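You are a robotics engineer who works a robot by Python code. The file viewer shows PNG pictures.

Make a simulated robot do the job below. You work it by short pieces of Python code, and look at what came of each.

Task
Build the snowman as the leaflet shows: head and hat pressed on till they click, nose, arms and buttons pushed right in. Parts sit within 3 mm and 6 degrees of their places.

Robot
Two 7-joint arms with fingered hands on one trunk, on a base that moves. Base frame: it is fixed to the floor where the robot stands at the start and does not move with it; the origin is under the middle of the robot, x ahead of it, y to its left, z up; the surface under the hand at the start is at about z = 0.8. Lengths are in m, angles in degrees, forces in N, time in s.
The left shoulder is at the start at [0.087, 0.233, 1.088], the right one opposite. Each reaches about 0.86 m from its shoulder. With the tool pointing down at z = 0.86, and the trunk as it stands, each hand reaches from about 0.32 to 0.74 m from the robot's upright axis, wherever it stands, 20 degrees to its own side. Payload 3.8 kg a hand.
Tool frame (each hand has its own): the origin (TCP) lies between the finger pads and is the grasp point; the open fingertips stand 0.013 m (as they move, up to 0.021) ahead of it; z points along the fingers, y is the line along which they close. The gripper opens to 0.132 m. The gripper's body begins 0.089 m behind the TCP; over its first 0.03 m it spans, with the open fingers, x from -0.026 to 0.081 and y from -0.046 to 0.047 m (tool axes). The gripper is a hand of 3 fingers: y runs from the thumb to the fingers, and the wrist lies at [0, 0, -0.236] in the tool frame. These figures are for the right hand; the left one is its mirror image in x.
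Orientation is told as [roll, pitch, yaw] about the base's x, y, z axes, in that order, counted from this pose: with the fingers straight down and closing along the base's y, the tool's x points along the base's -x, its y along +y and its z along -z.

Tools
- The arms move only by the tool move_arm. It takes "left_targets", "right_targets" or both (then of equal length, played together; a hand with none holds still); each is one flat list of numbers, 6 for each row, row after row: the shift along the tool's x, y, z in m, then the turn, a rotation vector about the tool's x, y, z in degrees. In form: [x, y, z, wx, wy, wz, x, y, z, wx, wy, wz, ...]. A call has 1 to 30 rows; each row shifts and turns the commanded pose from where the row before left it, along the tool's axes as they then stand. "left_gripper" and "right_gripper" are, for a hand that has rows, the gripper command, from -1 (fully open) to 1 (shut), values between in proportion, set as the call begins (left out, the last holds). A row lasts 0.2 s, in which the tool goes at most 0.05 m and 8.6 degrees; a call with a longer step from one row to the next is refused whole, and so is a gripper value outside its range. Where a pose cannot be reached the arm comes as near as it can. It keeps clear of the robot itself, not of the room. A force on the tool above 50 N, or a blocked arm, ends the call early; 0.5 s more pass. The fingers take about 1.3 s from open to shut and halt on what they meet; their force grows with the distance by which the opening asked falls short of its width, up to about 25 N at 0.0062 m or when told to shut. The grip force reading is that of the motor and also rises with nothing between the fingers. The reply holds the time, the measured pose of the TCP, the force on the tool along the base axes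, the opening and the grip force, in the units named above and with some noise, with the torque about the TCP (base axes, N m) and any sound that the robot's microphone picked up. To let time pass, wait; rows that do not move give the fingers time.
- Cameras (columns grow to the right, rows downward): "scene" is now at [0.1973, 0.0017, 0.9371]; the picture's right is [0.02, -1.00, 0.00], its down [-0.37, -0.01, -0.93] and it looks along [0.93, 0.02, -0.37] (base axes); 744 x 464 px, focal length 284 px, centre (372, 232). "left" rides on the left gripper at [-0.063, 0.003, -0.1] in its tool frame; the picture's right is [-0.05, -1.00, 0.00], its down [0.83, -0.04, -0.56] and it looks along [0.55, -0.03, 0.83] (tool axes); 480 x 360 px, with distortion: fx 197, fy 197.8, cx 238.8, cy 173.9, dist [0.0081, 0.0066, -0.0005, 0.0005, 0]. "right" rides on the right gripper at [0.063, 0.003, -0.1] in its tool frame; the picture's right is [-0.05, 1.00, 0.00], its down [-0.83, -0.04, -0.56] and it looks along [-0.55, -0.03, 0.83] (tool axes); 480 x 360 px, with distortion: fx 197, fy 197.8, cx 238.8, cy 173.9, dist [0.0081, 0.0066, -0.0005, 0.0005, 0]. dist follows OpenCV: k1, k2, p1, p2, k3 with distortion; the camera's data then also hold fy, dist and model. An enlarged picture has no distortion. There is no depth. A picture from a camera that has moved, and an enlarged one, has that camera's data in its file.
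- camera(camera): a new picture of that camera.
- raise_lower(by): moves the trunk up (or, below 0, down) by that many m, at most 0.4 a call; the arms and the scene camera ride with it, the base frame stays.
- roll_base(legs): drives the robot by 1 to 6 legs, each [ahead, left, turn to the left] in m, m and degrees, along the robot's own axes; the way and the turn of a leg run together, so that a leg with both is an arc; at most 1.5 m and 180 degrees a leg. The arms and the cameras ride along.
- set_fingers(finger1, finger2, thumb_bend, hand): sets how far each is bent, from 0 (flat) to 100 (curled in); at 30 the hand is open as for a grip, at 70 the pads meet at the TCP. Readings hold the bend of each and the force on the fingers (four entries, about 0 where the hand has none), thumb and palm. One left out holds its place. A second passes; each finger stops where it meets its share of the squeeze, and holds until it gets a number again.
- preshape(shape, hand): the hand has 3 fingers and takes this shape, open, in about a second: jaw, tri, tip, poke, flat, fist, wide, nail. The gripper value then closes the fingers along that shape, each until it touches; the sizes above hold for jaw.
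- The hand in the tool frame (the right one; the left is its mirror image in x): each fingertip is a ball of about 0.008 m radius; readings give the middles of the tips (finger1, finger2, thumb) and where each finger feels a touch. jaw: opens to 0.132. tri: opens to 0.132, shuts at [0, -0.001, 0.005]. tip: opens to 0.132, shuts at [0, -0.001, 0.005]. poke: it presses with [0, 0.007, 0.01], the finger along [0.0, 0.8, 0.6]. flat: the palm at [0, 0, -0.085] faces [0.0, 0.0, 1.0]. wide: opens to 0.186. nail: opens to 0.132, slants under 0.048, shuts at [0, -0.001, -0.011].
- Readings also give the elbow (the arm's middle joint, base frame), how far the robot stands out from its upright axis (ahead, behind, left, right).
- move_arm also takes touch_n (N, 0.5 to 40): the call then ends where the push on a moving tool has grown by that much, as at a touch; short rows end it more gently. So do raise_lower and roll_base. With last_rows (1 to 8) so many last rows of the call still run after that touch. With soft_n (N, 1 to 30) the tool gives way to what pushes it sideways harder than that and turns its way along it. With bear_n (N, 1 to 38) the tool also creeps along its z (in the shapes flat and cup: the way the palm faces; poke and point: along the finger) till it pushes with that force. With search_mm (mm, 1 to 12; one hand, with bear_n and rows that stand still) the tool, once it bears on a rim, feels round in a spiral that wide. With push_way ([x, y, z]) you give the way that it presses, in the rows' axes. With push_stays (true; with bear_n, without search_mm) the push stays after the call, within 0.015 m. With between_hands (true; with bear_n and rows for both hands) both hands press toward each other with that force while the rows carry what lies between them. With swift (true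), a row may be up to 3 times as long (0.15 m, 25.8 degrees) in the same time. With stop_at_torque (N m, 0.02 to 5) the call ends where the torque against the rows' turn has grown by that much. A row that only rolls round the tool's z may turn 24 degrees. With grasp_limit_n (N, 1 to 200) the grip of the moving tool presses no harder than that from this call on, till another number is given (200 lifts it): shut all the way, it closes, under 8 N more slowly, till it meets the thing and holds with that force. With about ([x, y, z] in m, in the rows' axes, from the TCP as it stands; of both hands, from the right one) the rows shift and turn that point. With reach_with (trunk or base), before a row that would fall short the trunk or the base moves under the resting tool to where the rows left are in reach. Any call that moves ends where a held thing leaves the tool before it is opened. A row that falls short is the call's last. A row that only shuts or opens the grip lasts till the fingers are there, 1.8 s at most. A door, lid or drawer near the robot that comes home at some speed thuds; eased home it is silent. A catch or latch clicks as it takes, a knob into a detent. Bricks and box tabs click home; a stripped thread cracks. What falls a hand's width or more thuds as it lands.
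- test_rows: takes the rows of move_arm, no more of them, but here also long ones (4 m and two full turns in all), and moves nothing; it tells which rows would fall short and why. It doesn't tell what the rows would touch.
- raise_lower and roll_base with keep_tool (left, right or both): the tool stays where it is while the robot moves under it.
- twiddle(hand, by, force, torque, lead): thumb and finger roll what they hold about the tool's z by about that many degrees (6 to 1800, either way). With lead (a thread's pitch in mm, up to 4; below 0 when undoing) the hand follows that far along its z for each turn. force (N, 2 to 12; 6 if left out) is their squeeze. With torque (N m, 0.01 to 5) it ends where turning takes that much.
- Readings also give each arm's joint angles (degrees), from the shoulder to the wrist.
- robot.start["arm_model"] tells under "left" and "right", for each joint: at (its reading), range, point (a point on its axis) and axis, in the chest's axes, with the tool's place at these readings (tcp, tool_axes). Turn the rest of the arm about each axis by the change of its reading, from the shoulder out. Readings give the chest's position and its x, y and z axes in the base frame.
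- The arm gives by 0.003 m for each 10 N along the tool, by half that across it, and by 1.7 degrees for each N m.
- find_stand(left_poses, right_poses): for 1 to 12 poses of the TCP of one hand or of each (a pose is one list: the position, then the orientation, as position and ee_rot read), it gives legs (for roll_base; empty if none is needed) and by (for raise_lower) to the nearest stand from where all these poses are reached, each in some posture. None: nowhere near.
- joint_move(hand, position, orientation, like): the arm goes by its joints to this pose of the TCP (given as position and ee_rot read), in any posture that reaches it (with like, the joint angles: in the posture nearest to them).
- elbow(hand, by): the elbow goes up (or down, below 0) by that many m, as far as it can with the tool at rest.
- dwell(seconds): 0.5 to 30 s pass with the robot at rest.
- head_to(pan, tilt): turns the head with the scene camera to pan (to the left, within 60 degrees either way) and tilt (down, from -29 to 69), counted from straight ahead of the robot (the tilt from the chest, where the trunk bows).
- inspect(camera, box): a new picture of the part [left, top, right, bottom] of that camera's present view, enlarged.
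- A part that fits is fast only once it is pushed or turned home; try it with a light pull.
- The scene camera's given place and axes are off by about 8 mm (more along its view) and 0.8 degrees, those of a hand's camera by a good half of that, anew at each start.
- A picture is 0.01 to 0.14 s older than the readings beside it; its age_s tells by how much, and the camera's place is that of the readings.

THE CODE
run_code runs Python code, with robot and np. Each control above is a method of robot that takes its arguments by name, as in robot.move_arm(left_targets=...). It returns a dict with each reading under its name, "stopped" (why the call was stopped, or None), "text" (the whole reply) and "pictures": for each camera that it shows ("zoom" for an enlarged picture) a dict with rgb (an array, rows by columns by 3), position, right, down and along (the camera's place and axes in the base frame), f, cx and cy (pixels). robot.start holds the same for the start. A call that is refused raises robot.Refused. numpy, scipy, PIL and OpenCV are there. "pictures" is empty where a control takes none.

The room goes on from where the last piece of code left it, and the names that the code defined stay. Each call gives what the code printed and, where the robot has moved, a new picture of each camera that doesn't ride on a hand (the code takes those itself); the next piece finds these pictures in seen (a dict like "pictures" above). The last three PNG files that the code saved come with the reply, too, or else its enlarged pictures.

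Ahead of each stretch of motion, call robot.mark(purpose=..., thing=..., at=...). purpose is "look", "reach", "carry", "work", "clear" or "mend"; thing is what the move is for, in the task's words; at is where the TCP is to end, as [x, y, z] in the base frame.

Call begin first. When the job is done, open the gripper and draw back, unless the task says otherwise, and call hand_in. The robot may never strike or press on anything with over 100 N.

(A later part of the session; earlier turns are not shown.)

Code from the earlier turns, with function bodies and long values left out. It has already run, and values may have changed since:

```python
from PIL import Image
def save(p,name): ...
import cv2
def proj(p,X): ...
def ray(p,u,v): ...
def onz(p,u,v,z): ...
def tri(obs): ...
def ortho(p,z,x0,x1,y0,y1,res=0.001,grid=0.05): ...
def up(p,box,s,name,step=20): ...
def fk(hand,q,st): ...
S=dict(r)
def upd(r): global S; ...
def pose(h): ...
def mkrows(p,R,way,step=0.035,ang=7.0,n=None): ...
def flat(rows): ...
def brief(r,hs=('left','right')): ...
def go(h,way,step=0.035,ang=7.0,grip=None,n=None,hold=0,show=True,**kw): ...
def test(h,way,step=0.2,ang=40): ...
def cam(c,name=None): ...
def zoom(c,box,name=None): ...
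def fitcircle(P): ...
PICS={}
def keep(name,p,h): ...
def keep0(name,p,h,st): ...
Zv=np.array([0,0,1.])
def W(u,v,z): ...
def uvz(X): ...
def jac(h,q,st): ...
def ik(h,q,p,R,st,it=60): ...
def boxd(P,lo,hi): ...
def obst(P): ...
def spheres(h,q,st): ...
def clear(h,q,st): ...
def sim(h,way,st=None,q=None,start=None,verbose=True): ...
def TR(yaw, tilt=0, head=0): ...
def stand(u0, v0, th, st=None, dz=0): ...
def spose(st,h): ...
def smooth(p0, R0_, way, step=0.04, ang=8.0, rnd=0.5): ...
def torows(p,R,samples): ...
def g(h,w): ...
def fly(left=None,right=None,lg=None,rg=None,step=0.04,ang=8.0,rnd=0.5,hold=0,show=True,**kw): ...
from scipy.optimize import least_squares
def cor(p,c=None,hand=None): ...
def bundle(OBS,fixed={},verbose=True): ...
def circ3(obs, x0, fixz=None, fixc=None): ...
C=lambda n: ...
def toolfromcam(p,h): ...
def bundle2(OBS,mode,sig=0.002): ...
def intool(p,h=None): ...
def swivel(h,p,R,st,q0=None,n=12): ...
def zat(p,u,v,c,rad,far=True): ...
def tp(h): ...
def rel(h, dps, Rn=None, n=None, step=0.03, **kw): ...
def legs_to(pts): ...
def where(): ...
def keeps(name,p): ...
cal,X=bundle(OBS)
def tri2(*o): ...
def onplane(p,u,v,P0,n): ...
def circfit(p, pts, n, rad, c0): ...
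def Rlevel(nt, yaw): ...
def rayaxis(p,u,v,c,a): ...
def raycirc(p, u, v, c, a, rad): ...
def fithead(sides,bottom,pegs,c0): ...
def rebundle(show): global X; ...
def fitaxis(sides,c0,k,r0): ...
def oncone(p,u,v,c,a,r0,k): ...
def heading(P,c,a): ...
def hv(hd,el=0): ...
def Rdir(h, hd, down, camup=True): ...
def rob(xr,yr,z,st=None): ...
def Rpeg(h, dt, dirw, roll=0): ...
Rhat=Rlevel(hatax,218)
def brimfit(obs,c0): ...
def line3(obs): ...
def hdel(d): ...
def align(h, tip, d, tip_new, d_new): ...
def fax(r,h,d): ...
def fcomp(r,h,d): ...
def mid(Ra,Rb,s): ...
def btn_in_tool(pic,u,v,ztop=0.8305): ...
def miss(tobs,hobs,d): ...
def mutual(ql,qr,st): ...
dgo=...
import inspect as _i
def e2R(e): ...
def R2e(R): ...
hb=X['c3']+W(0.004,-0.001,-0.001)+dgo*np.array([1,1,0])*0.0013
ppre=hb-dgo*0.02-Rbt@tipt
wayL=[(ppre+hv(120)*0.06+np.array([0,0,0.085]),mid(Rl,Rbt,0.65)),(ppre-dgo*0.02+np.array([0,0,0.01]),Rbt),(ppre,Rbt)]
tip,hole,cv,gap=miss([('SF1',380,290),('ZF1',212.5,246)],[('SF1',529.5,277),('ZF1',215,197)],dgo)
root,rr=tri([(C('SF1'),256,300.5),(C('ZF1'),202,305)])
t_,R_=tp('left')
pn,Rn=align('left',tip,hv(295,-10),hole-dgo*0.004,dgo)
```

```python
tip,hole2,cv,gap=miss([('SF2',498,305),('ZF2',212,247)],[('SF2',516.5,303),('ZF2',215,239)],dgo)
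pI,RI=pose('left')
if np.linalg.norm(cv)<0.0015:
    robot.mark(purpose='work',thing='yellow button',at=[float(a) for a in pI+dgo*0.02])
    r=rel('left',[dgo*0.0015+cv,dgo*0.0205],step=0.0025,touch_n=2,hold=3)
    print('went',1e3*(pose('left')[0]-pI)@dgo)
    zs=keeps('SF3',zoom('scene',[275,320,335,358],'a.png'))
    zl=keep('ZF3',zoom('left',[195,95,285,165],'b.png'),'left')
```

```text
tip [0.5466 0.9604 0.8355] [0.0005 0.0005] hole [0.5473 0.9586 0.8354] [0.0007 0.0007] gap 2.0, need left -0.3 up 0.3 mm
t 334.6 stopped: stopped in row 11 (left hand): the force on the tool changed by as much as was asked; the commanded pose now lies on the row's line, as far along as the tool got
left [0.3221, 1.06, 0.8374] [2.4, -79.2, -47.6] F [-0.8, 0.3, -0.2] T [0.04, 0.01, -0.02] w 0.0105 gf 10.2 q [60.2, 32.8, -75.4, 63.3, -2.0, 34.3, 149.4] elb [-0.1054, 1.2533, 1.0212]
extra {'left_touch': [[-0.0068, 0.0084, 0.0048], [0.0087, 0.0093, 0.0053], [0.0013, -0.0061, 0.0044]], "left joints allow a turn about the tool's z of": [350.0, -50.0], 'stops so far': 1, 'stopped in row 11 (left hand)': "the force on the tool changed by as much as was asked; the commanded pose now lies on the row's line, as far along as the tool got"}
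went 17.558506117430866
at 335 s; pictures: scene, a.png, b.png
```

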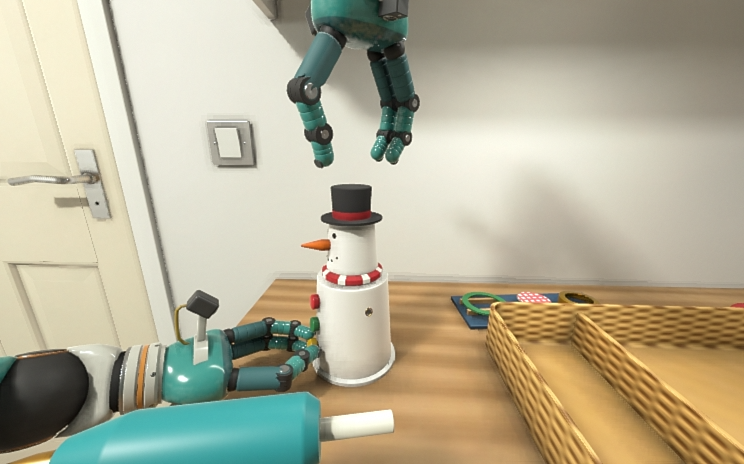

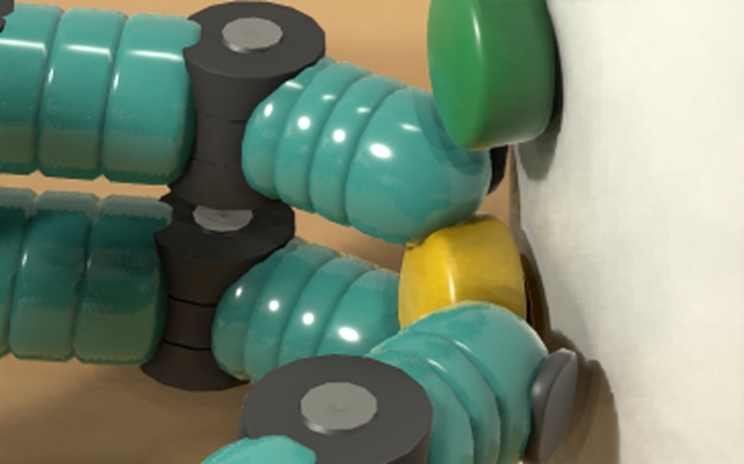

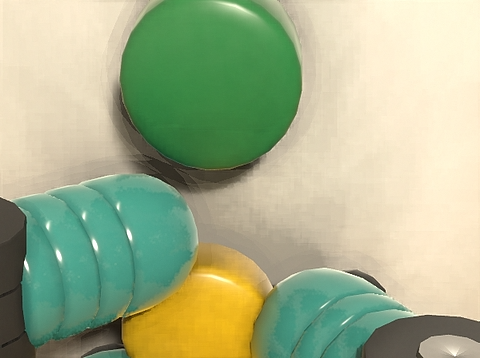

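```python
pI,RI=pose('left')
upd(robot.move_arm(left_targets=[0]*6,left_gripper=g('left',0.022),grasp_limit_n=200))
pA=pI-dgo*0.014+RI[:,1]*0.0225
r=go('left',[(pI-dgo*0.0135,RI),(pA,RI)],step=0.015,hold=1)
zs=keeps('SF4',zoom('scene',[275,320,335,358],'a.png'))
zl=keep('ZF4',zoom('left',[195,95,305,178],'b.png'),'left')
```

```text
t 336.8 stopped: None
left [0.3272, 1.0877, 0.841] [2.4, -79.2, -47.6] F [0.2, 0.0, -0.3] T [0.0, 0.0, 0.0] w 0.0228 gf 0.0 q [61.6, 32.7, -75.7, 57.6, -1.7, 39.6, 150.3] elb [-0.1007, 1.2517, 1.029]
extra {"left joints allow a turn about the tool's z of": [350.0, -40.0], 'stops so far': 1}
at 337 s; pictures: scene, a.png, b.png
```

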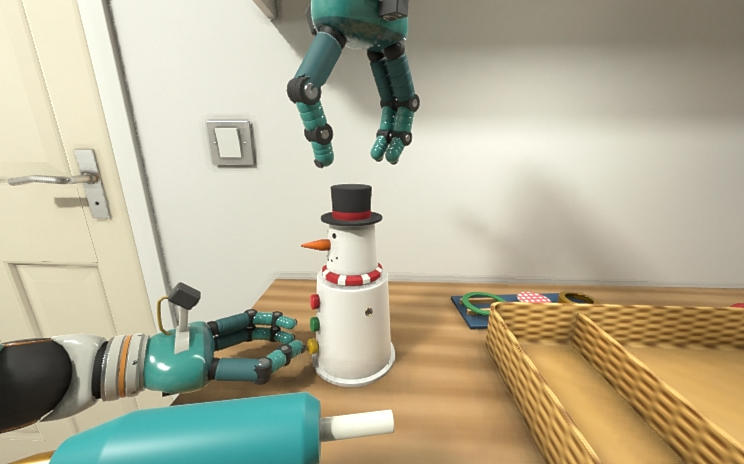

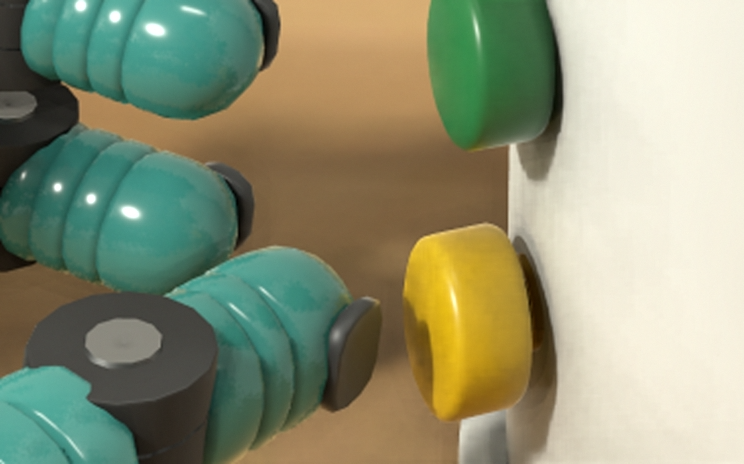

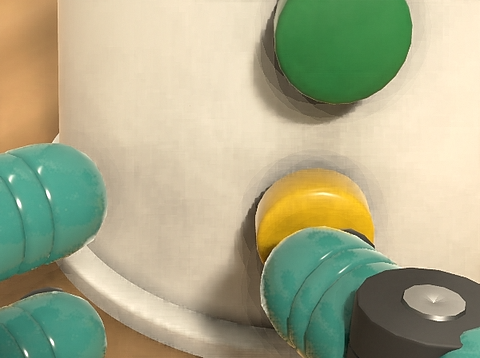

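```python
pl,Rl=pose('left')
r=rel('left',[dgo*0.0095],step=0.0012,touch_n=1.6,hold=2)
print('went',1e3*(pose('left')[0]-pl)@dgo)
zs=keeps('SF5',zoom('scene',[275,320,335,358],'a.png'))
zs=keeps('SF6',zoom('scene',[280,285,400,360],'b.png'))
```

```text
t 338.7 stopped: stopped in row 7 (left hand): the force on the tool changed by as much as was asked; the commanded pose now lies on the row's line, as far along as the tool got
left [0.3339, 1.08, 0.8392] [2.4, -79.2, -47.6] F [-1.6, -0.3, -1.3] T [-0.02, 0.03, -0.02] w 0.0229 gf 0.0 q [61.9, 31.5, -75.8, 56.6, -1.7, 39.4, 150.3] elb [-0.0935, 1.2478, 1.0232]
extra {"left joints allow a turn about the tool's z of": [350.0, -40.0], 'stops so far': 1, 'stopped in row 7 (left hand)': "the force on the tool changed by as much as was asked; the commanded pose now lies on the row's line, as far along as the tool got"}
went 10.363968406014378
at 339 s; pictures: scene, a.png, b.png
```

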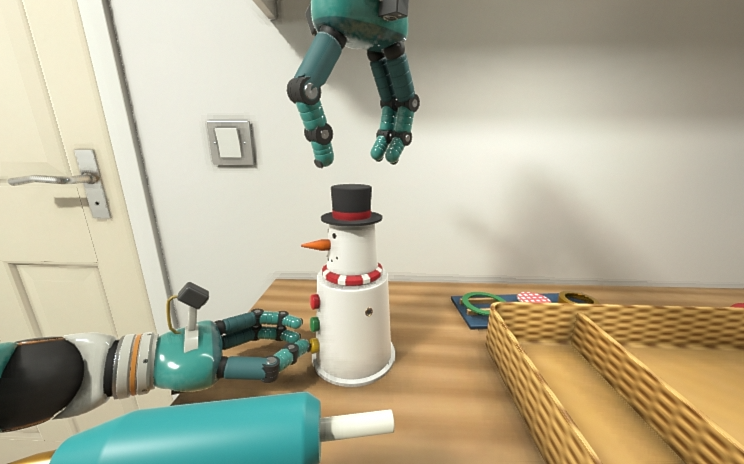

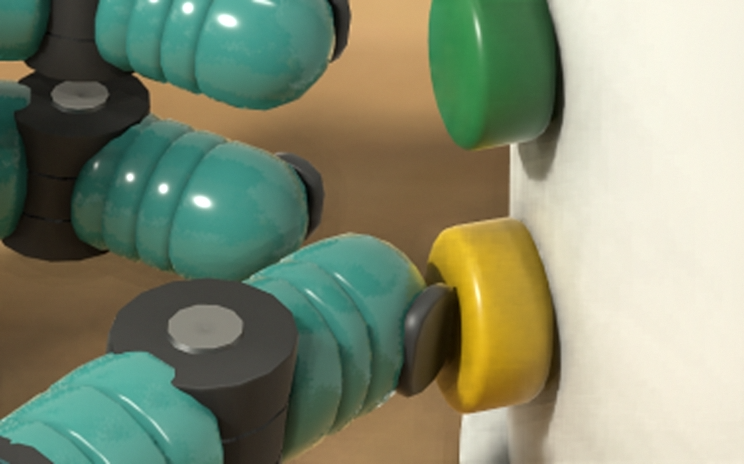

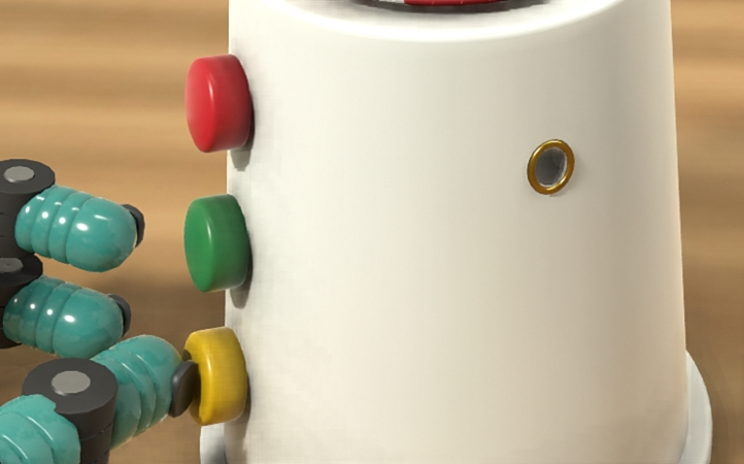

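```python
zs=keeps('SG1',zoom('scene',[353,302,385,322],'a.png'))
```

```text
at 339 s; pictures: a.png
```

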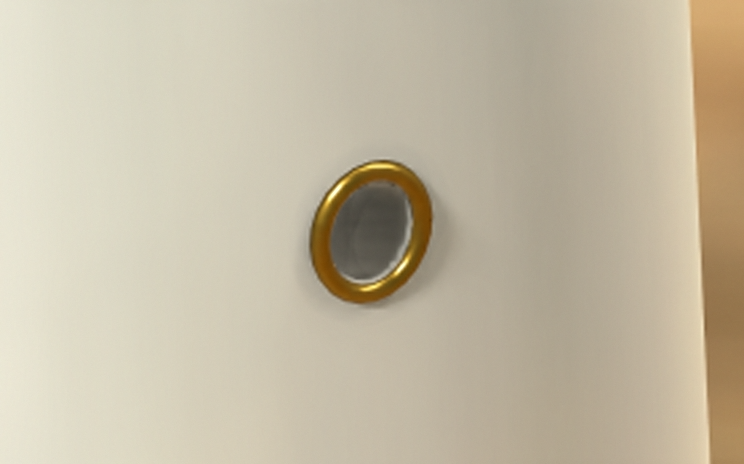

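```python
def ringfit(name,box,c0,n0,dist=None):
    p=C(name); im=np.asarray(p['rgb']).astype(float); x0,y0,x1,y1=box
    sub=im[y0:y1,x0:x1]; sat=(sub[...,0]-sub[...,2])/(sub[...,0]+10)
    m=(sat>0.42).astype(np.uint8); m=cv2.morphologyEx(m,cv2.MORPH_CLOSE,np.ones((5,5),np.uint8))
    cs,_=cv2.findContours(m,cv2.RETR_EXTERNAL,cv2.CHAIN_APPROX_NONE); cc=max(cs,key=len)[:,0,:]+[x0,y0]
    o=np.array(p['position']); D=np.linalg.norm(c0-o) if dist is None else dist
    rays=np.array([ray(p,*a) for a in cc[::3]])
    def model(a):
        cen=o+ray(p,a[0],a[1])*D; n=hv(a[2],a[3]); e1=np.cross(n,Zv); e1/=np.linalg.norm(e1); e2=np.cross(n,e1)
        tt=np.linspace(0,2*np.pi,720); P=cen+a[4]*1e-3*(np.outer(np.cos(tt),e1)+np.outer(np.sin(tt),e2))-o
        return np.linalg.norm(np.cross(rays[:,None],P[None]),axis=-1).min(1)*1e3
    out=[]
    for rt in (0.7,0.85,1.0):
        s=least_squares(lambda a:model(a)-rt,[*cc.mean(0),n0[0],n0[1],4.4],loss='soft_l1',f_scale=0.05)
        print(rt,np.round(s.x,2),'rms %.3f'%np.sqrt(np.mean(s.fun**2)))
    print('view dir to camera',hdel(-ray(p,*cc.mean(0))))
ax=W(0.572,0.912,0.895)
ringfit('SG1',(290,140,450,320),ax+hv(210)*0.048,(210,10))
ringfit('ZF1',(183,160,250,228),hole,(119,10))
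```

```text
0.7 [371.42 231.53 217.12   9.51   4.59] rms 0.028
0.85 [371.41 231.53 217.65   9.08   4.44] rms 0.028
1.0 [371.4  231.52 218.21   8.61   4.29] rms 0.028
view dir to camera [182.7  31.9]
0.7 [214.17 197.64 118.03   5.86   4.33] rms 0.148
0.85 [214.17 197.64 118.02   5.37   4.18] rms 0.148
1.0 [214.17 197.63 117.99   4.86   4.03] rms 0.148
view dir to camera [118.9  32.7]
at 339 s; pictures: none, as the robot has not moved
```

```python
pS=C('SF6'); o=np.array(pS['position']); print('cam',uvz(o))
def conefit(pS,sil,rfun,c0):
    o=np.array(pS['position'])
    def f(a):
        c=W(a[0],a[1],0); res=[]
        for u_,v_ in sil:
            d=ray(pS,u_,v_); ss=np.linspace(0.1,0.6,1000); P=o+ss[:,None]*d
            res.append((np.linalg.norm(P[:,:2]-c[:2],axis=1)-rfun(P[:,2])).min()*1e3)
        return res
    s=least_squares(f,c0,diff_step=1e-4); return s.x,s.fun
rfun=lambda z:0.048+(0.899-z)*(0.004/0.063)
axu,res=conefit(pS,[(230,20),(227,180),(224,310),(670,20),(676,200),(686,350)],rfun,[0.572,0.912]); print(axu,np.round(res,2))
def onbody(pS,u_,v_,axu,off=0.0003):
    o=np.array(pS['position']); d=ray(pS,u_,v_); ss=np.linspace(0.05,0.6,5500); P=o+ss[:,None]*d; c=W(axu[0],axu[1],0)
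    k=np.argmax(np.linalg.norm(P[:,:2]-c[:2],axis=1)<rfun(P[:,2])+off); e=P[k]-c; e[2]=0
    return P[k],hdel(e)[0]
Ph,az=onbody(pS,551,166,axu); print(uvz(Ph),az)
print(uvz(hole2), hdel((hole2+dgo*0.0015-W(axu[0],axu[1],hole2[2]))))
print({k:np.round(uvz(X[k]),4) for k in ('shole','sh2','b1','b2','b3','c1','c2','c3','peg','bpeg')})
```

```text
cam [0.232  0.8752 1.0818]
[0.5792 0.9136] [-0.15 -0.04  0.18  0.21 -0.41  0.19]
[0.5368 0.8896 0.8922] 209.5
[0.5473 0.9586 0.8354] [125.5  -0.3]
{'shole': array([ 0.6961, -0.0982,  0.8318]), 'sh2': array([0.5999, 0.9272, 0.9753]), 'b1': array([0.5514, 0.9251, 0.8994]), 'b2': array([0.5494, 0.9249, 0.8675]), 'b3': array([0.5473, 0.9249, 0.8356]), 'c1': array([0.5425, 0.957 , 0.9   ]), 'c2': array([0.5417, 0.9587, 0.8681]), 'c3': array([0.5408, 0.9604, 0.836 ]), 'peg': array([ 0.6935, -0.2788,  0.8937]), 'bpeg': array([0.5994, 0.9264, 0.9496])}
at 339 s; pictures: none, as the robot has not moved
```

```python
def ringfit2(name,box,c0,n0,free_az=False):
    p=C(name); im=np.asarray(p['rgb']).astype(float); x0,y0,x1,y1=box
    sub=im[y0:y1,x0:x1]; sat=(sub[...,0]-sub[...,2])/(sub[...,0]+10)
    m=(sat>0.42).astype(np.uint8); m=cv2.morphologyEx(m,cv2.MORPH_CLOSE,np.ones((5,5),np.uint8))
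    cs,_=cv2.findContours(m,cv2.RETR_EXTERNAL,cv2.CHAIN_APPROX_NONE); cc=max(cs,key=len)[:,0,:]+[x0,y0]
    o=np.array(p['position']); D=np.linalg.norm(c0-o)
    rays=np.array([ray(p,*a) for a in cc[::3]])
    def model(a):
        cen=o+ray(p,a[0],a[1])*D; n=hv(a[4] if free_az else n0[0],n0[1]); e1=np.cross(n,Zv); e1/=np.linalg.norm(e1); e2=np.cross(n,e1)
        tt=np.linspace(0,2*np.pi,720); P=cen+1e-3*(np.outer(a[2]*np.cos(tt),e1)+np.outer(a[3]*np.sin(tt),e2)-np.outer((a[2]*np.cos(tt))**2/96,n))-o
        return np.linalg.norm(np.cross(rays[:,None],P[None]),axis=-1).min(1)*1e3
    for rt in (0.7,0.85):
        s=least_squares(lambda a:model(a)-rt,[*cc.mean(0),4.4,4.5]+([n0[0]] if free_az else []),loss='soft_l1',f_scale=0.05)
        print(rt,np.round(s.x,2),'rms %.3f'%np.sqrt(np.mean(s.fun**2)),'slope',np.degrees(np.arccos(min(1,s.x[2]/s.x[3])))+3.6)
ringfit2('SG1',(290,140,450,320),ax+hv(210)*0.048,(209.5,3.6))
ringfit2('SG1',(290,140,450,320),ax+hv(210)*0.048,(209.5,3.6),True)
import os; print([k for k in PICS])
up(PICS['SG1'],(290,140,450,320),4,'a.png')
```

```text
0.7 [372.12 231.84   4.27   4.86] rms 0.031 slope 32.28401728077561
0.85 [372.06 231.81   4.1    4.69] rms 0.036 slope 32.650538958171886
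0.7 [372.16 231.83   4.29   4.86 210.26] rms 0.029 slope 31.56260165804661
0.85 [372.13 231.79   4.16   4.69 211.25] rms 0.029 slope 30.923819809496518
['PL', 'PL2', 'Z1', 'Z2', 'ZL1', 'PR', 'ZR1', 'ZR2', 'PL3', 'PR3', 'PR4', 'PL4', 'ZA', 'ZB', 'ZC', 'ZD', 'ZE', 'ZF', 'ZG', 'PR5', 'PL5', 'ZH', 'ZI', 'PR6', 'ZJ', 'PL7', 'PR7', 'ZK', 'ZL', 'ZM', 'PL8', 'ZN', 'ZO', 'ZP', 'PL9', 'PL10', 'PL11', 'ZQ', 'S1', 'SA', 'SB', 'PL12', 'PR12', 'SC', 'ZR', 'ZS', 'ZT', 'Z4', 'Z6', 'ZU', 'ZV', 'PL13', 'ZW', 'SD', 'SE', 'PL14', 'ZX', 'SF', 'ZY', 'ZZ', 'SG', 'SH', 'PL15', 'PR16', 'ZAA', 'SI', 'SJ', 'SK', 'ZAB', 'PR17', 'ZAC', 'SL', 'SM', 'SN', 'SO', 'PR18', 'PL18', 'ZAD', 'ZAE', 'SP', 'PL19', 'PL20', 'PR20', 'ZAF', 'PR21', 'ZAG', 'ZAH', 'ZAI', 'ZAJ', 'ZAK', 'PL22', 'ZAL', 'PR22', 'ZAM', 'ZAN', 'ZAO', 'PL23', 'SQ', 'PL24', 'SR', 'PR24', 'ZAP', 'ZAQ', 'SS', 'ZAR', 'ST', 'ZAS', 'ZAT', 'ZAU', 'SU', 'ZAV', 'SV', 'ZAW', 'SW', 'ZAX', 'SX', 'SY', 'SZ', 'SZ2', 'ZAY', 'ZAZ', 'SZ3', 'ZBA', 'SBA', 'ZBB', 'SBB', 'ZBC', 'SBC', 'ZBD', 'SBD', 'SBE', 'SBF', 'SBG', 'SBH', 'SBI', 'ZBE', 'PL25', 'ZBF', 'SBJ', 'ZBG', 'ZBH', 'SBK', 'ZBI', 'SBL', 'ZBJ', 'SBM', 'SBN', 'SBO', 'ZCA', 'PR26', 'ZCB', 'ZCC', 'ZCD', 'ZCE', 'SCA', 'PL27', 'PR27', 'SCB', 'ZCF', 'ZCG', 'ZCH', 'SCC', 'ZCI', 'SCD', 'ZCJ', 'SCE', 'ZCK', 'SCF0', 'SCF1', 'SCG', 'SCH', 'SCI', 'ZCL', 'SCJ', 'ZDA', 'PL28', 'PR28', 'ZDB', 'ZDC', 'ZDD', 'ZDE', 'SDA', 'SDB', 'ZDF', 'ZDG', 'SDC', 'ZDH', 'SE1', 'ZE1', 'SE2', 'YL0', 'YR0', 'YT1', 'YT2', 'YB1', 'YL1', 'YB2', 'YB3', 'YB4', 'YB5', 'SF0', 'SF1', 'ZF1', 'SF2', 'ZF2', 'SF3', 'ZF3', 'SF4', 'ZF4', 'SF5', 'SF6', 'SG1']
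at 339 s; pictures: a.png
```

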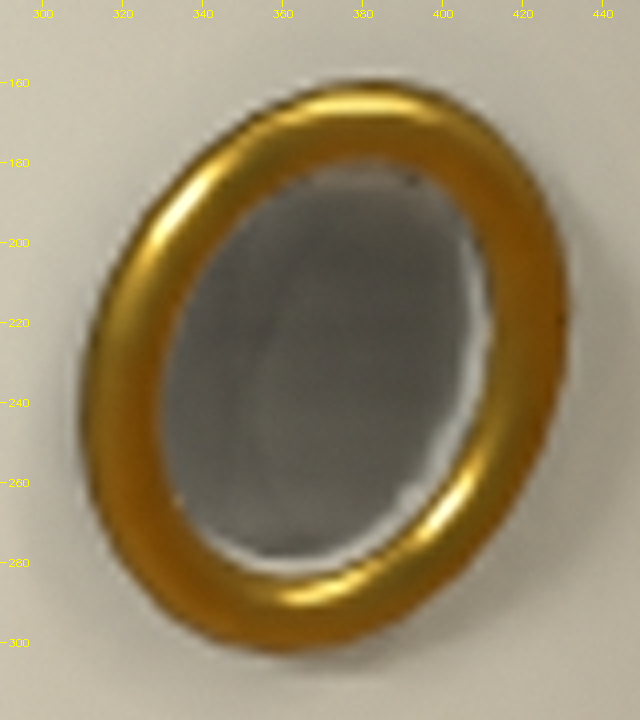

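```python
def montage(names,file,cols=3,w=480,h=360):
    rows=(len(names)+cols-1)//cols; M=np.zeros((rows*h,cols*w,3),np.uint8)
    for i,n in enumerate(names):
        im=np.asarray(PICS[n]['rgb']).astype(np.uint8); im=cv2.resize(im,(w,h)).copy()
        cv2.putText(im,n+' '+PICS[n]['hand'],(5,15),0,0.5,(255,255,0),1)
        try:
            for k in ('t1b','t1tip','t2b','t2tip'):
                a=proj(C(n),X[k])[0]*[w/PICS[n]['rgb'].shape[1],h/PICS[n]['rgb'].shape[0]]
                if 0<a[0]<w and 0<a[1]<h: cv2.circle(im,(int(a[0]),int(a[1])),2,(0,255,0),-1); cv2.putText(im,k,(int(a[0])+12,int(a[1])),0,0.4,(0,255,0),1)
        except Exception as e: pass
        M[(i//cols)*h:(i//cols+1)*h,(i%cols)*w:(i%cols+1)*w]=im
    Image.fromarray(M).save(file)
montage(['ZDB','ZE','ZI','ZR2','ZG','ZM','YT1','YT2'],'a.png')
```

```text
at 339 s; pictures: a.png
```

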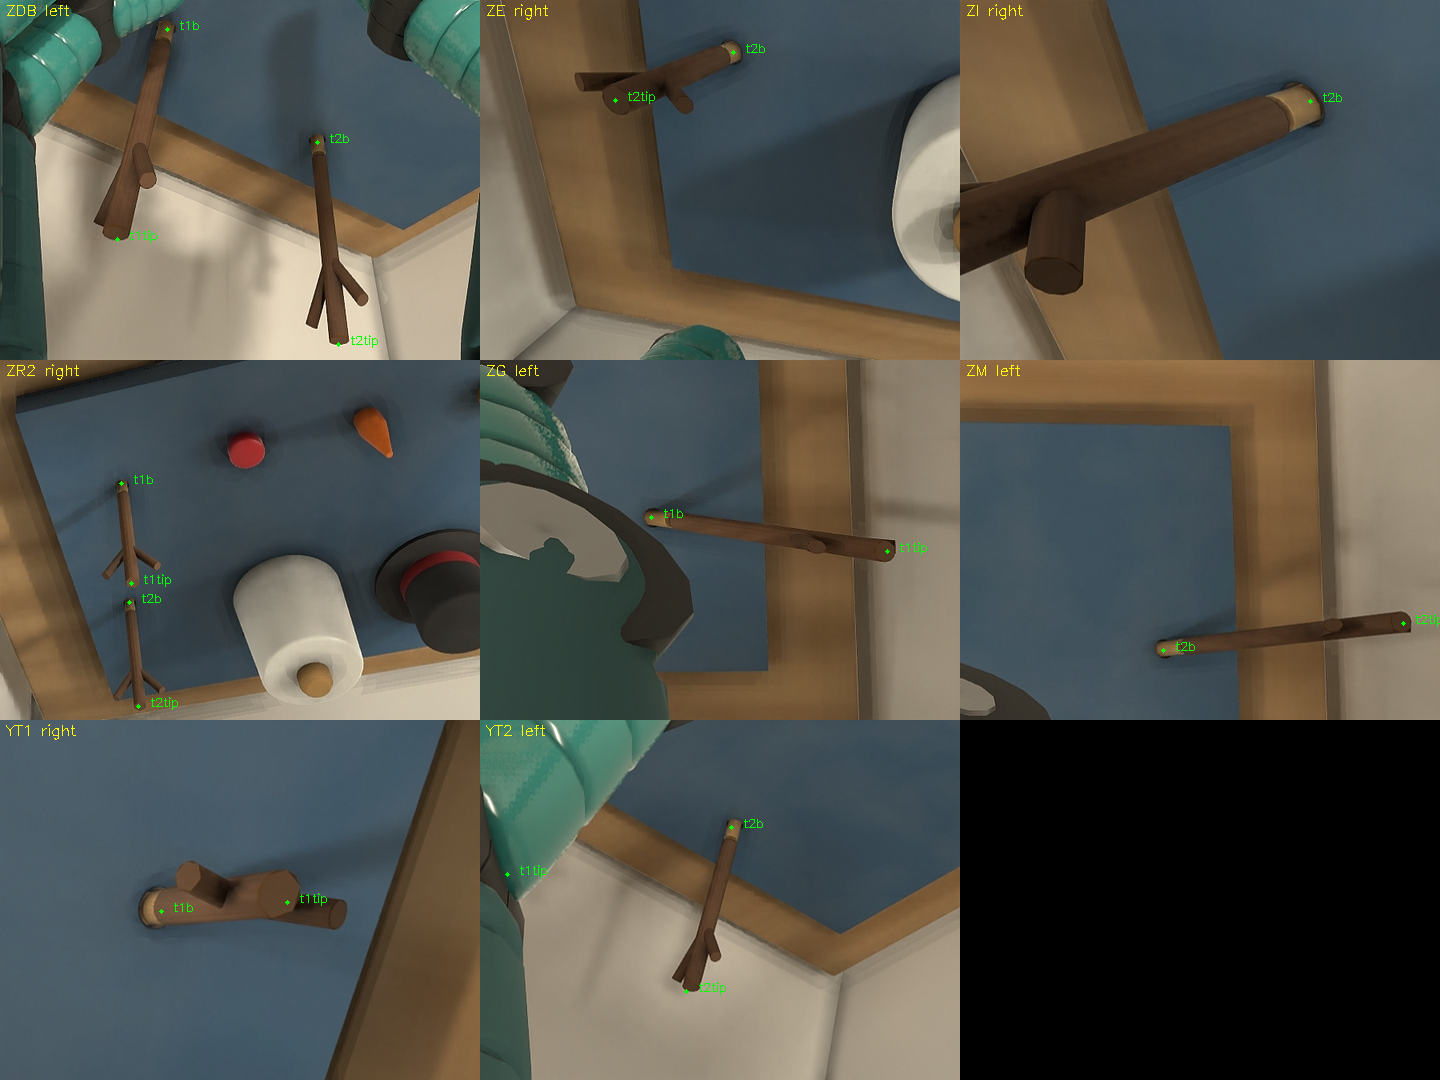

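```python
def tr_(obs):
    o_=[]
    for n,u_,v_ in obs:
        sh=PICS[n]['rgb'].shape; o_.append((C(n),u_*sh[1]/480,v_*sh[0]/360))
    return tri(o_)
TW={}
for k,obs in {'1A':[('ZDB',147,181),('ZR2',157,206),('ZG',338,187),('YT1',189,156)],
 '1B':[('ZDB',100,222),('ZR2',107,215),('YT1',338,194)],
 '1T':[('ZDB',116,233),('ZR2',131,222),('ZG',403,191),('YT1',279,173)],
 '1b':[('ZDB',167,27),('ZR2',122,123),('ZG',172,157),('YT1',152,188)],
 '2A':[('ZDB',363,301),('ZE',204,105),('ZI',94,275),('ZM',373,266),('YT2',235,237),('ZR2',162,330)],
 '2B':[('ZDB',311,325),('ZE',101,82),('YT2',197,259),('ZR2',118,337)],
 '2T':[('ZDB',339,340),('ZE',137,100),('ZM',442,263),('YT2',211,266)],
 '2b':[('ZDB',317,140),('ZE',254,51),('ZM',203,290),('YT2',254,104)]}.items():
    P_,r__=tr_(obs); TW[k]=P_; print(k,np.round(uvz(P_),4),np.round(np.array(r__)*1e3,1))
for i in '12': print(hdel(TW[i+'A']-TW[i+'B']),hdel(TW[i+'T']-TW[i+'b']))
up(PICS['ZDB'],(290,230,390,358),6,'a.png'); up(PICS['ZR2'],(90,110,180,240),6,'b.png')
```

```text
1A [ 0.5847 -0.3456  0.8924] [1.2 0.3 0.6 1.3]
1B [ 0.5845 -0.371   0.8917] [1.3 0.2 1.1]
1T [ 0.5848 -0.3589  0.8997] [0.9 0.6 0.3 1.4]
1b [ 0.5846 -0.3578  0.8208] [0.6 0.6 1.  1.3]
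2A [ 0.675  -0.3614  0.8922] [0.1 0.5 1.2 0.2 1.3 0.5]
2B [ 0.6747 -0.3864  0.8916] [0.8 1.  1.1 0.8]
2T [ 0.6752 -0.3749  0.8992] [0.2 0.4 0.9 1.3]
2b [ 0.6748 -0.3738  0.8204] [0.3 0.3 0.7 0.9]
[89.5  1.5] [279.4  89.2]
[89.4  1.4] [292.4  89.1]
at 339 s; pictures: a.png, b.png
```

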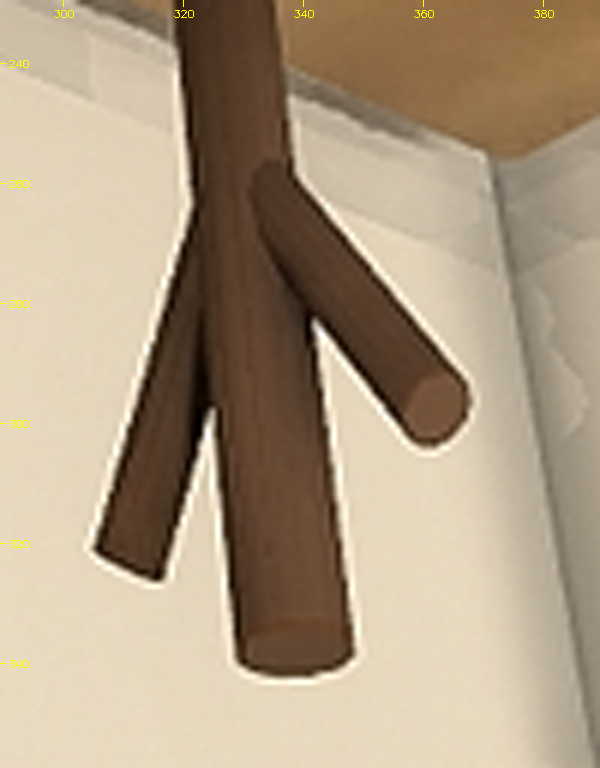

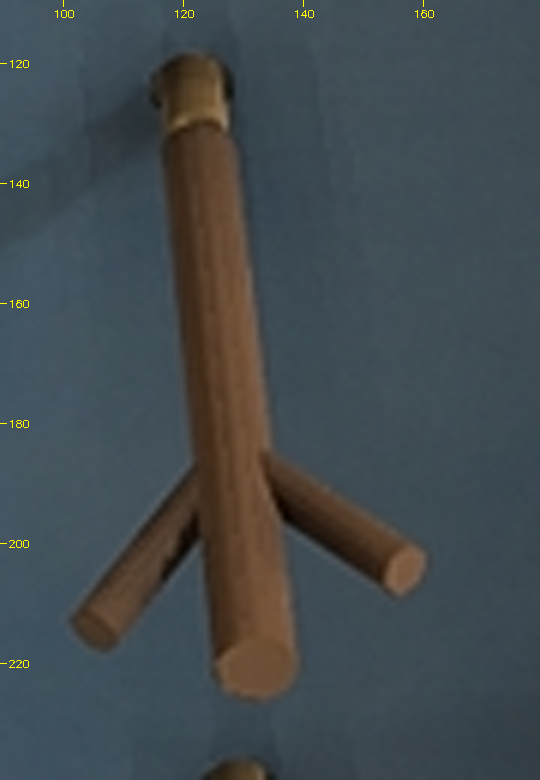

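```python
axc=W(0.58,0.915,0)
def inspose(h,hd,sl=30,back=0.0,camup=True):
    R_=Rdir(h,hd+180,sl,camup); H=axc+hv(hd)*0.048+np.array([0,0,0.892])
    return H+hv(hd,sl)*(0.068+back),R_
for F in (195,):
  for cu in (True,False):
    print('right',F,cu); swivel('right',*inspose('right',F+90,30,0.02,cu),S)
  print('left',F); swivel('left',*inspose('left',F-90,30,0.02),S)
```

```text
right 195 True
[ 96.  13. 131.  64. 118. 115. 130.] [0.426 0.736 1.167] bwall 0.08
[102.  20. 147.  63. 102. 106. 126.] [0.434 0.715 1.203] bwall 0.08
[102.  20. 147.  63. 102. 106. 126.] [0.434 0.714 1.204] bwall 0.08
[ 102.   20.  147.   63.  -78. -106.  -54.] [0.434 0.714 1.204] bwall 0.08
[  48.   25.   24.   63.   71. -110.   11.] [0.375 0.589 0.983] basket 0.055
[  47.   30.   16.   63.   79. -105.   13.] [0.375 0.566 0.987] basket 0.059
[  46.   33.   11.   63.  -95.  102. -167.] [0.376 0.552 0.992] basket 0.064
[ 46.  42.  -6.  63. 101. -91.  13.] [0.381 0.513 1.015] bwall 0.08
[  50.   54.  -29.   63.  -58.   79. -172.] [0.391 0.479 1.061] bwall 0.08
[ 101.   57. -143.   63.   33.   69.  141.] [0.438 0.547 1.242] bwall 0.08
[  95.   62. -128.   64. -160.  -65.  -32.] [0.433 0.52  1.226] bwall 0.08
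[  93.   63. -124.   64. -164.  -65.  -30.] [0.431 0.514 1.221] bwall 0.08
[  89.   65. -115.   64.    9.   64.  154.] [0.428 0.502 1.209] bwall 0.08
[ 69.  66. -75.  64. -22.  66. 172.] [0.412 0.47  1.148] bwall 0.08
[ 72.  67. -82.  64. 164. -65. -12.] [0.415 0.473 1.16 ] bwall 0.08
[ 73.  67. -83.  64. 164. -65. -12.] [0.415 0.473 1.161] bwall 0.08
right 195 False
[  98.   15.  136.   64.  -66. -113.  128.] [0.428 0.731 1.178] basket 0.045
[ 102.   20.  147.   63.  -78. -106.  126.] [0.434 0.714 1.204] basket 0.045
[102.  20. 147.  63. 102. 106. -54.] [0.434 0.714 1.204] basket 0.045
[  50.   21.   32.   63.   62. -115. -171.] [0.375 0.612 0.982] basket 0.045
[  49.   23.   27.   63. -113.  112.   11.] [0.375 0.598 0.982] basket 0.045
[  46.   34.    9.   63.   86. -101. -167.] [0.376 0.549 0.993] basket 0.045
[ 46.  45. -10.  63. -75.  89.  12.] [0.382 0.505 1.023] basket 0.045
[ 47.  49. -18.  63. -68.  84.  11.] [0.386 0.492 1.038] basket 0.045
[ 101.   57. -145.   63.   35.   69.  -40.] [0.439 0.55  1.244] basket 0.045
[  97.   61. -132.   64.   24.   66.  -34.] [0.435 0.527 1.231] basket 0.045
[  88.   65. -113.   64.    8.   64.  -25.] [0.427 0.5   1.207] basket 0.045
[ 68.  66. -74.  64. 157. -66. 172.] [0.411 0.469 1.146] basket 0.045
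[ 70.  66. -77.  64. -20.  65.  -9.] [0.412 0.47  1.152] basket 0.045
[ 80.  67. -96.  64.  -6.  64. -18.] [0.42  0.482 1.183] basket 0.045
left 195
[ 91. -12. 103.  53. 153. 110. 154.] [0.27  1.044 1.112] gun 0.098
[105.  -2. 147.  52. 114.  97. 141.] [0.281 1.07  1.186] gun 0.117
[  64.   -1.   30.   52.   44. -106.    6.] [0.224 1.112 1.016] gun 0.054
[  62.    6.   15.   52.   60. -100.   11.] [0.214 1.14  1.011] gun 0.073
[ 61.  12.   1.  52.  73. -94.  13.] [0.206 1.167 1.013] gun 0.094
[  61.   15.   -7.   52.  -99.   90. -166.] [0.202 1.182 1.018] gun 0.108
[ 62.  19. -16.  52.  90. -85.  15.] [0.199 1.199 1.026] gun 0.117
[ 68.  30. -43.  52. 116. -73.  12.] [0.196 1.238 1.065] gun 0.117
[ 70.  32. -50.  52. 123. -70.  10.] [0.197 1.245 1.077] gun 0.117
[  99.   34. -125.   53. -157.  -60.  -24.] [0.236 1.224 1.204] gun 0.117
[  72.   34.  -56.   53.  -51.   67. -172.] [0.198 1.25  1.089] gun 0.117
[  97.   35. -119.   53. -164.  -59.  -21.] [0.232 1.231 1.196] gun 0.117
[  97.   35. -118.   53. -164.  -59.  -21.] [0.231 1.232 1.196] gun 0.117
[ 78.  37. -71.  53. 145. -63.   2.] [0.203 1.256 1.117] gun 0.117
[ 85.  38. -90.  53. 164. -59.  -6.] [0.212 1.254 1.15 ] gun 0.117
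at 339 s; pictures: none, as the robot has not moved
```

```python
def tryq(h,p_,R_,st,qs):
    q_,e_=ik(h,qs,p_,R_,st,150); c_2=clear(h,q_,st); k_=min(c_2,key=lambda k:c_2[k][0]); return q_,e_,k_,round(c_2[k_][0],3)
for F in (180,190,200):
  for stn in [(0.015,0.825,21),(0.015,0.72,20),(0.015,0.62,20),(0.015,0.62,35),(0.015,0.52,35),(0.015,0.65,0)]:
    st=stand(*stn)
    for back in (0.03,-0.005):
        q_,e_,k_,d_=tryq('right',*inspose('right',F+90,30,back,True),st,[102,10,140,63,102,100,126])
        if back>0: print(F,stn,np.round(q_),'%.4f'%e_,k_,d_,end=' | ')
        else: print(np.round(q_),'%.4f'%e_)
```

```text
180 (0.015, 0.825, 21) [109.  14. 146.  91. 111. 105. 119.] 0.0000 basket 0.083 | [108.  10. 147.  90. 115. 103. 120.] 0.0001
180 (0.015, 0.72, 20) [113.  -0. 147.  89. 122.  99. 129.] 0.0000 basket 0.083 | [111.  -4. 147.  86. 126.  96. 132.] 0.0000
180 (0.015, 0.62, 20) [114. -10. 147.  81. 130.  91. 140.] 0.0000 basket 0.083 | [112. -12. 147.  76. 133.  87. 143.] 0.0000
180 (0.015, 0.62, 35) [113.   2. 147.  98. 129.  96. 130.] 0.0000 basket 0.083 | [111.  -1. 147.  94. 133.  93. 133.] 0.0000
180 (0.015, 0.52, 35) [114.  -6. 147.  87. 136.  86. 142.] 0.0000 basket 0.083 | [111.  -8. 147.  81. 138.  81. 145.] 0.0000
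180 (0.015, 0.65, 0) [111. -17. 147.  55. 126.  84. 151.] 0.0001 basket 0.083 | [108. -18. 146.  47. 126.  79. 154.] 0.0000
190 (0.015, 0.825, 21) [104.  17. 144.  74. 106. 107. 123.] 0.0000 basket 0.083 | [104.  14. 146.  74. 108. 104. 124.] 0.0001
190 (0.015, 0.72, 20) [108.   7. 147.  71. 113.  99. 132.] 0.0002 basket 0.083 | [106.   3. 147.  69. 117.  97. 134.] 0.0000
190 (0.015, 0.62, 20) [108.  -1. 147.  62. 120.  91. 143.] 0.0000 basket 0.083 | [106.  -3. 147.  58. 122.  87. 145.] 0.0000
190 (0.015, 0.62, 35) [109.  10. 147.  82. 118.  97. 131.] 0.0000 basket 0.083 | [108.   6. 147.  80. 123.  94. 133.] 0.0000
190 (0.015, 0.52, 35) [109.   3. 147.  70. 125.  87. 143.] 0.0000 basket 0.083 | [106.   1. 147.  65. 127.  83. 146.] 0.0000
190 (0.015, 0.65, 0) [ 96.  -4. 141.  16. 119.  82. 164.] 0.0085 basket 0.084 | [ 96.  -8. 140.  18. 120.  78. 163.] 0.0142
200 (0.015, 0.825, 21) [ 98.  22. 144.  51. 104. 109. 131.] 0.0000 bwall 0.05 | [ 98.  18. 145.  54. 105. 107. 130.] 0.0001
200 (0.015, 0.72, 20) [100.  14. 147.  45. 108. 100. 141.] 0.0001 bwall 0.05 | [ 99.  10. 147.  45. 110.  98. 141.] 0.0001
200 (0.015, 0.62, 20) [ 95.  10. 147.  25. 112.  90. 156.] 0.0000 bwall 0.05 | [ 91.   9. 146.  17. 113.  85. 160.] 0.0002
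200 (0.015, 0.62, 35) [103.  16. 147.  62. 112.  98. 136.] 0.0000 bwall 0.05 | [102.  13. 147.  61. 115.  96. 137.] 0.0000
200 (0.015, 0.52, 35) [100.  12. 147.  45. 116.  88. 150.] 0.0000 bwall 0.05 | [ 97.  10. 147.  39. 118.  84. 153.] 0.0001
200 (0.015, 0.65, 0) [ 93.  -1. 141.   7. 114.  84. 164.] 0.0528 basket 0.089 | [ 93.  -5. 133.  10. 123.  81. 163.] 0.0534
at 339 s; pictures: none, as the robot has not moved
```

```python
zr=keep('ZG1',zoom('right',[170,0,330,120],'a.png'),'right')
zs=keeps('SG2',zoom('scene',[270,175,430,275],'b.png'))
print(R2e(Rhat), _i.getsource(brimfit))
```

```text
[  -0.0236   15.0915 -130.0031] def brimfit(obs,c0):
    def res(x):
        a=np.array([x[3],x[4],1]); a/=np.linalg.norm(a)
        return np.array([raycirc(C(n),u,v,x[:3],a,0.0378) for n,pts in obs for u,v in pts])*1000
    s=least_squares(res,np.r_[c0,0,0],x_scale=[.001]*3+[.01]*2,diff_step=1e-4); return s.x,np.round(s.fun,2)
at 339 s; pictures: a.png, b.png
```

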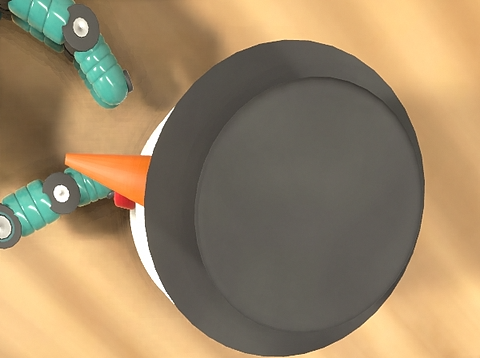

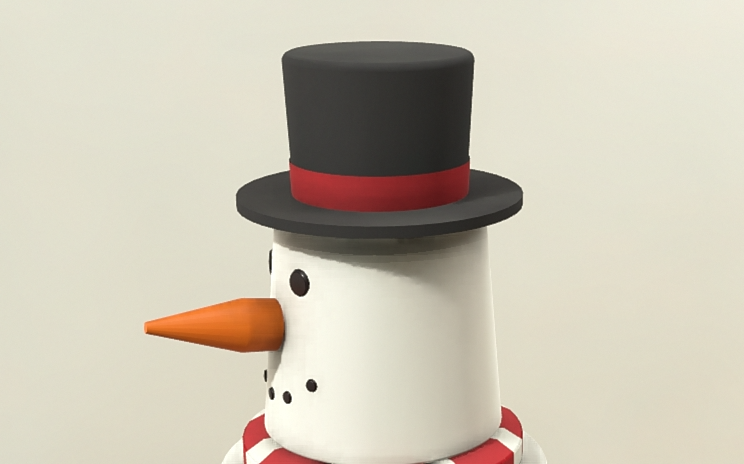

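```python
ht,rr=tri([(C('ZG1'),311,204),(C('SG2'),378,55)]); print(uvz(ht),rr)
nt,rr=tri([(C('ZG1'),66,160),(C('SG2'),145,328)]); print(uvz(nt),rr,hdel(nt-ht))
tR_,RR_=tp('right'); print('cam-vs-cmd',tR_-pose('right')[0])
axn=np.array([ht[0],ht[1],0])
def hp(z,psi,c=None): return ((axn if c is None else c)+np.array([0,0,z]),TR(psi))
cend=W(0.58,0.918,0)
wayR=[hp(1.075,150),hp(0.969,150)]
q,wo,em=sim('right',wayR+[hp(0.974,150),hp(0.974,212,cend),hp(0.969,212,cend),hp(1.08,212,cend)])
print(test('right',wayR+[hp(0.974,150),hp(0.974,212,cend),hp(0.969,212,cend),hp(1.08,212,cend)]))
```

```text
[0.5748 0.9135 1.0389] [0.0008 0.0008]
[0.5416 0.9691 0.9745] [0.0001 0.0001] [120.8 -44.9]
cam-vs-cmd [ 0.0012 -0.0001  0.0002]
  q [132. -15. 130.  67.  72.  91. -60.] err 0.0000 elbow uvz [0.277 0.888 1.298]
  q [124. -19. 133.  71.  77.  80. -63.] err 0.0000 elbow uvz [0.279 0.899 1.25 ]
  q [124. -19. 133.  71.  76.  81. -63.] err 0.0000 elbow uvz [0.279 0.899 1.252]
  q [ 125.  -17.  137.   68.   73.   79. -123.] err 0.0001 elbow uvz [0.286 0.893 1.261]
  q [ 125.  -17.  137.   68.   73.   78. -123.] err 0.0000 elbow uvz [0.287 0.893 1.258]
  q [ 133.  -12.  134.   64.   68.   89. -120.] err 0.0000 elbow uvz [0.283 0.88  1.308]
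  clear {'shelf': (-0.043, 'fore'), 'br2': (0.079, 'fore')} emax 0.0001
every row is in reach
right fingertips at the last pose, as now bent (base frame): [[0.411, 0.999, 1.075], [0.394, 0.982, 1.075], [0.348, 1.047, 1.076]]
at 339 s; pictures: scene
```

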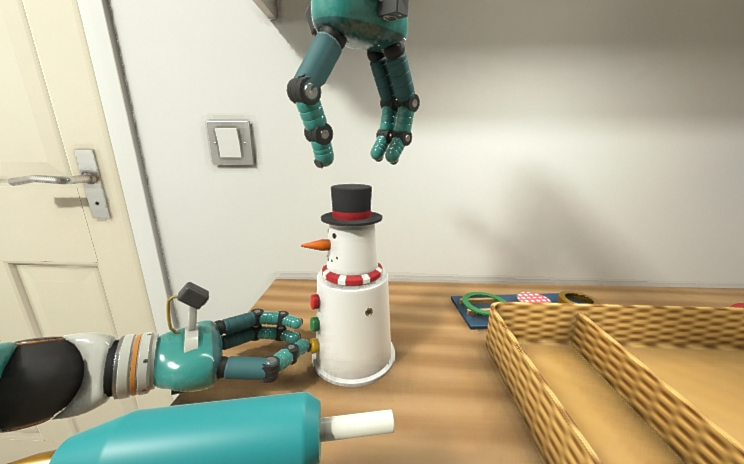

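```python
zz=lambda z:np.array([0,0,z])
wayR=[(axn+zz(1.066)-hv(5)*0.006,TR(180,13,10)),(axn+zz(1.015),TR(149,6,10)),(axn+zz(0.969),TR(147))]
q,wo,em=sim('right',wayR); qRg=q
pl,Rl=pose('left')
Hl=cend+hv(96)*0.048+zz(0.892)
camp=Hl+hv(96,30)*0.19
Rlook=Rdir('left',295,12)
plook=camp-Rlook@np.array([-0.063,0.003,-0.1]); print(uvz(plook),uvz(pl))
wayL=[(pl-dgo*0.03,Rl),(plook,Rlook)]
q,wo,em=sim('left',wayL); print(mutual(q,qRg,S))
```

```text
q [141. -23. 137.  85.  76.  74. -98.] err 0.0000 elbow uvz [0.218 0.912 1.305]
  q [132. -21. 136.  78.  76.  77. -64.] err 0.0000 elbow uvz [0.253 0.906 1.28 ]
  q [125. -18. 137.  71.  74.  78. -59.] err 0.0000 elbow uvz [0.281 0.897 1.258]
  clear {'shelf': (0.018, 'fore')} emax 0.0001
[0.5909 1.0513 0.9046] [0.5511 0.987  0.8392]
  q [ 61.  36. -76.  61.  -2.  40. 150.] err 0.0000 elbow uvz [0.153 1.263 1.031]
  q [ 75.  23. -80.  22.  -3.  70. 160.] err 0.0001 elbow uvz [0.226 1.192 1.07 ]
  clear {'gun': (0.062, 'palm'), 'table': (0.024, 'wrist')} emax 0.0002
(np.float64(0.161), 'cam', 'fing')
at 339 s; pictures: none, as the robot has not moved
```

```python
wayR=[(axn+zz(1.064)-hv(5)*0.008,TR(180,16,10)),(axn+zz(1.015),TR(149,9,10)),(axn+zz(0.969),TR(147))]
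q,wo,em=sim('right',wayR); qRg=q
Rlook=Rdir('left',303,14); plook=camp-Rlook@np.array([-0.063,0.003,-0.1])
wayL=[(pl-dgo*0.03,Rl),(plook,Rlook)]
q,wo2,em2=sim('left',wayL); print(mutual(q,qRg,S),uvz(plook))
if em<0.002 and em2<0.002 and wo['shelf'][0]>0.025:
    robot.mark(purpose='reach',thing="snowman's head",at=[float(a) for a in wayR[-1][0]])
    r=fly(left=wayL,right=wayR,rg=g('right',0.105),step=0.025,hold=1,rnd=0.35)
    zs=keeps('SG3',zoom('scene',[250,150,450,275],'b.png'))
    zr=keep('ZG2',cam('right','a.png'),'right')
```

```text
q [144. -23. 143.  89.  75.  68. -99.] err 0.0000 elbow uvz [0.205 0.913 1.316]
  q [136. -21. 141.  81.  74.  71. -65.] err 0.0000 elbow uvz [0.242 0.907 1.291]
  q [127. -16. 141.  71.  71.  76. -58.] err 0.0000 elbow uvz [0.283 0.893 1.268]
  clear {'shelf': (0.03, 'fore')} emax 0.0001
  q [ 61.  36. -76.  61.  -2.  40. 150.] err 0.0000 elbow uvz [0.153 1.263 1.031]
  q [ 73.  32. -80.  42.  -2.  51. 161.] err 0.0001 elbow uvz [0.201 1.24  1.078]
  clear {'gun': (0.062, 'palm'), 'table': (0.024, 'wrist')} emax 0.0001
(np.float64(0.161), 'cam', 'fing') [0.5998 1.0592 0.9017]
t 341.7 stopped: None
left [0.3654, 1.1637, 0.9036] [0.3, -76.3, -45.4] F [0.4, 0.3, 0.1] T [0.03, -0.01, 0.01] w 0.0229 gf 0.0 q [72.9, 32.6, -79.7, 42.3, -2.2, 51.4, 161.1] elb [-0.06, 1.2555, 1.0788]
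right [0.3728, 1.0138, 0.9685] [0.0, 0.2, 159.0] F [-0.3, -0.1, 0.5] T [0.03, 0.01, -0.01] w 0.1036 gf 0.1 q [126.5, -17.0, 138.8, 70.9, 72.2, 76.9, -58.9] elb [0.0895, 0.9324, 1.2625]
extra {"left joints allow a turn about the tool's z of": [350.0, -20.0], "right joints allow a turn about the tool's z of": [230.0, -110.0], 'stops so far': 1}
at 342 s; pictures: scene, b.png, a.png
```

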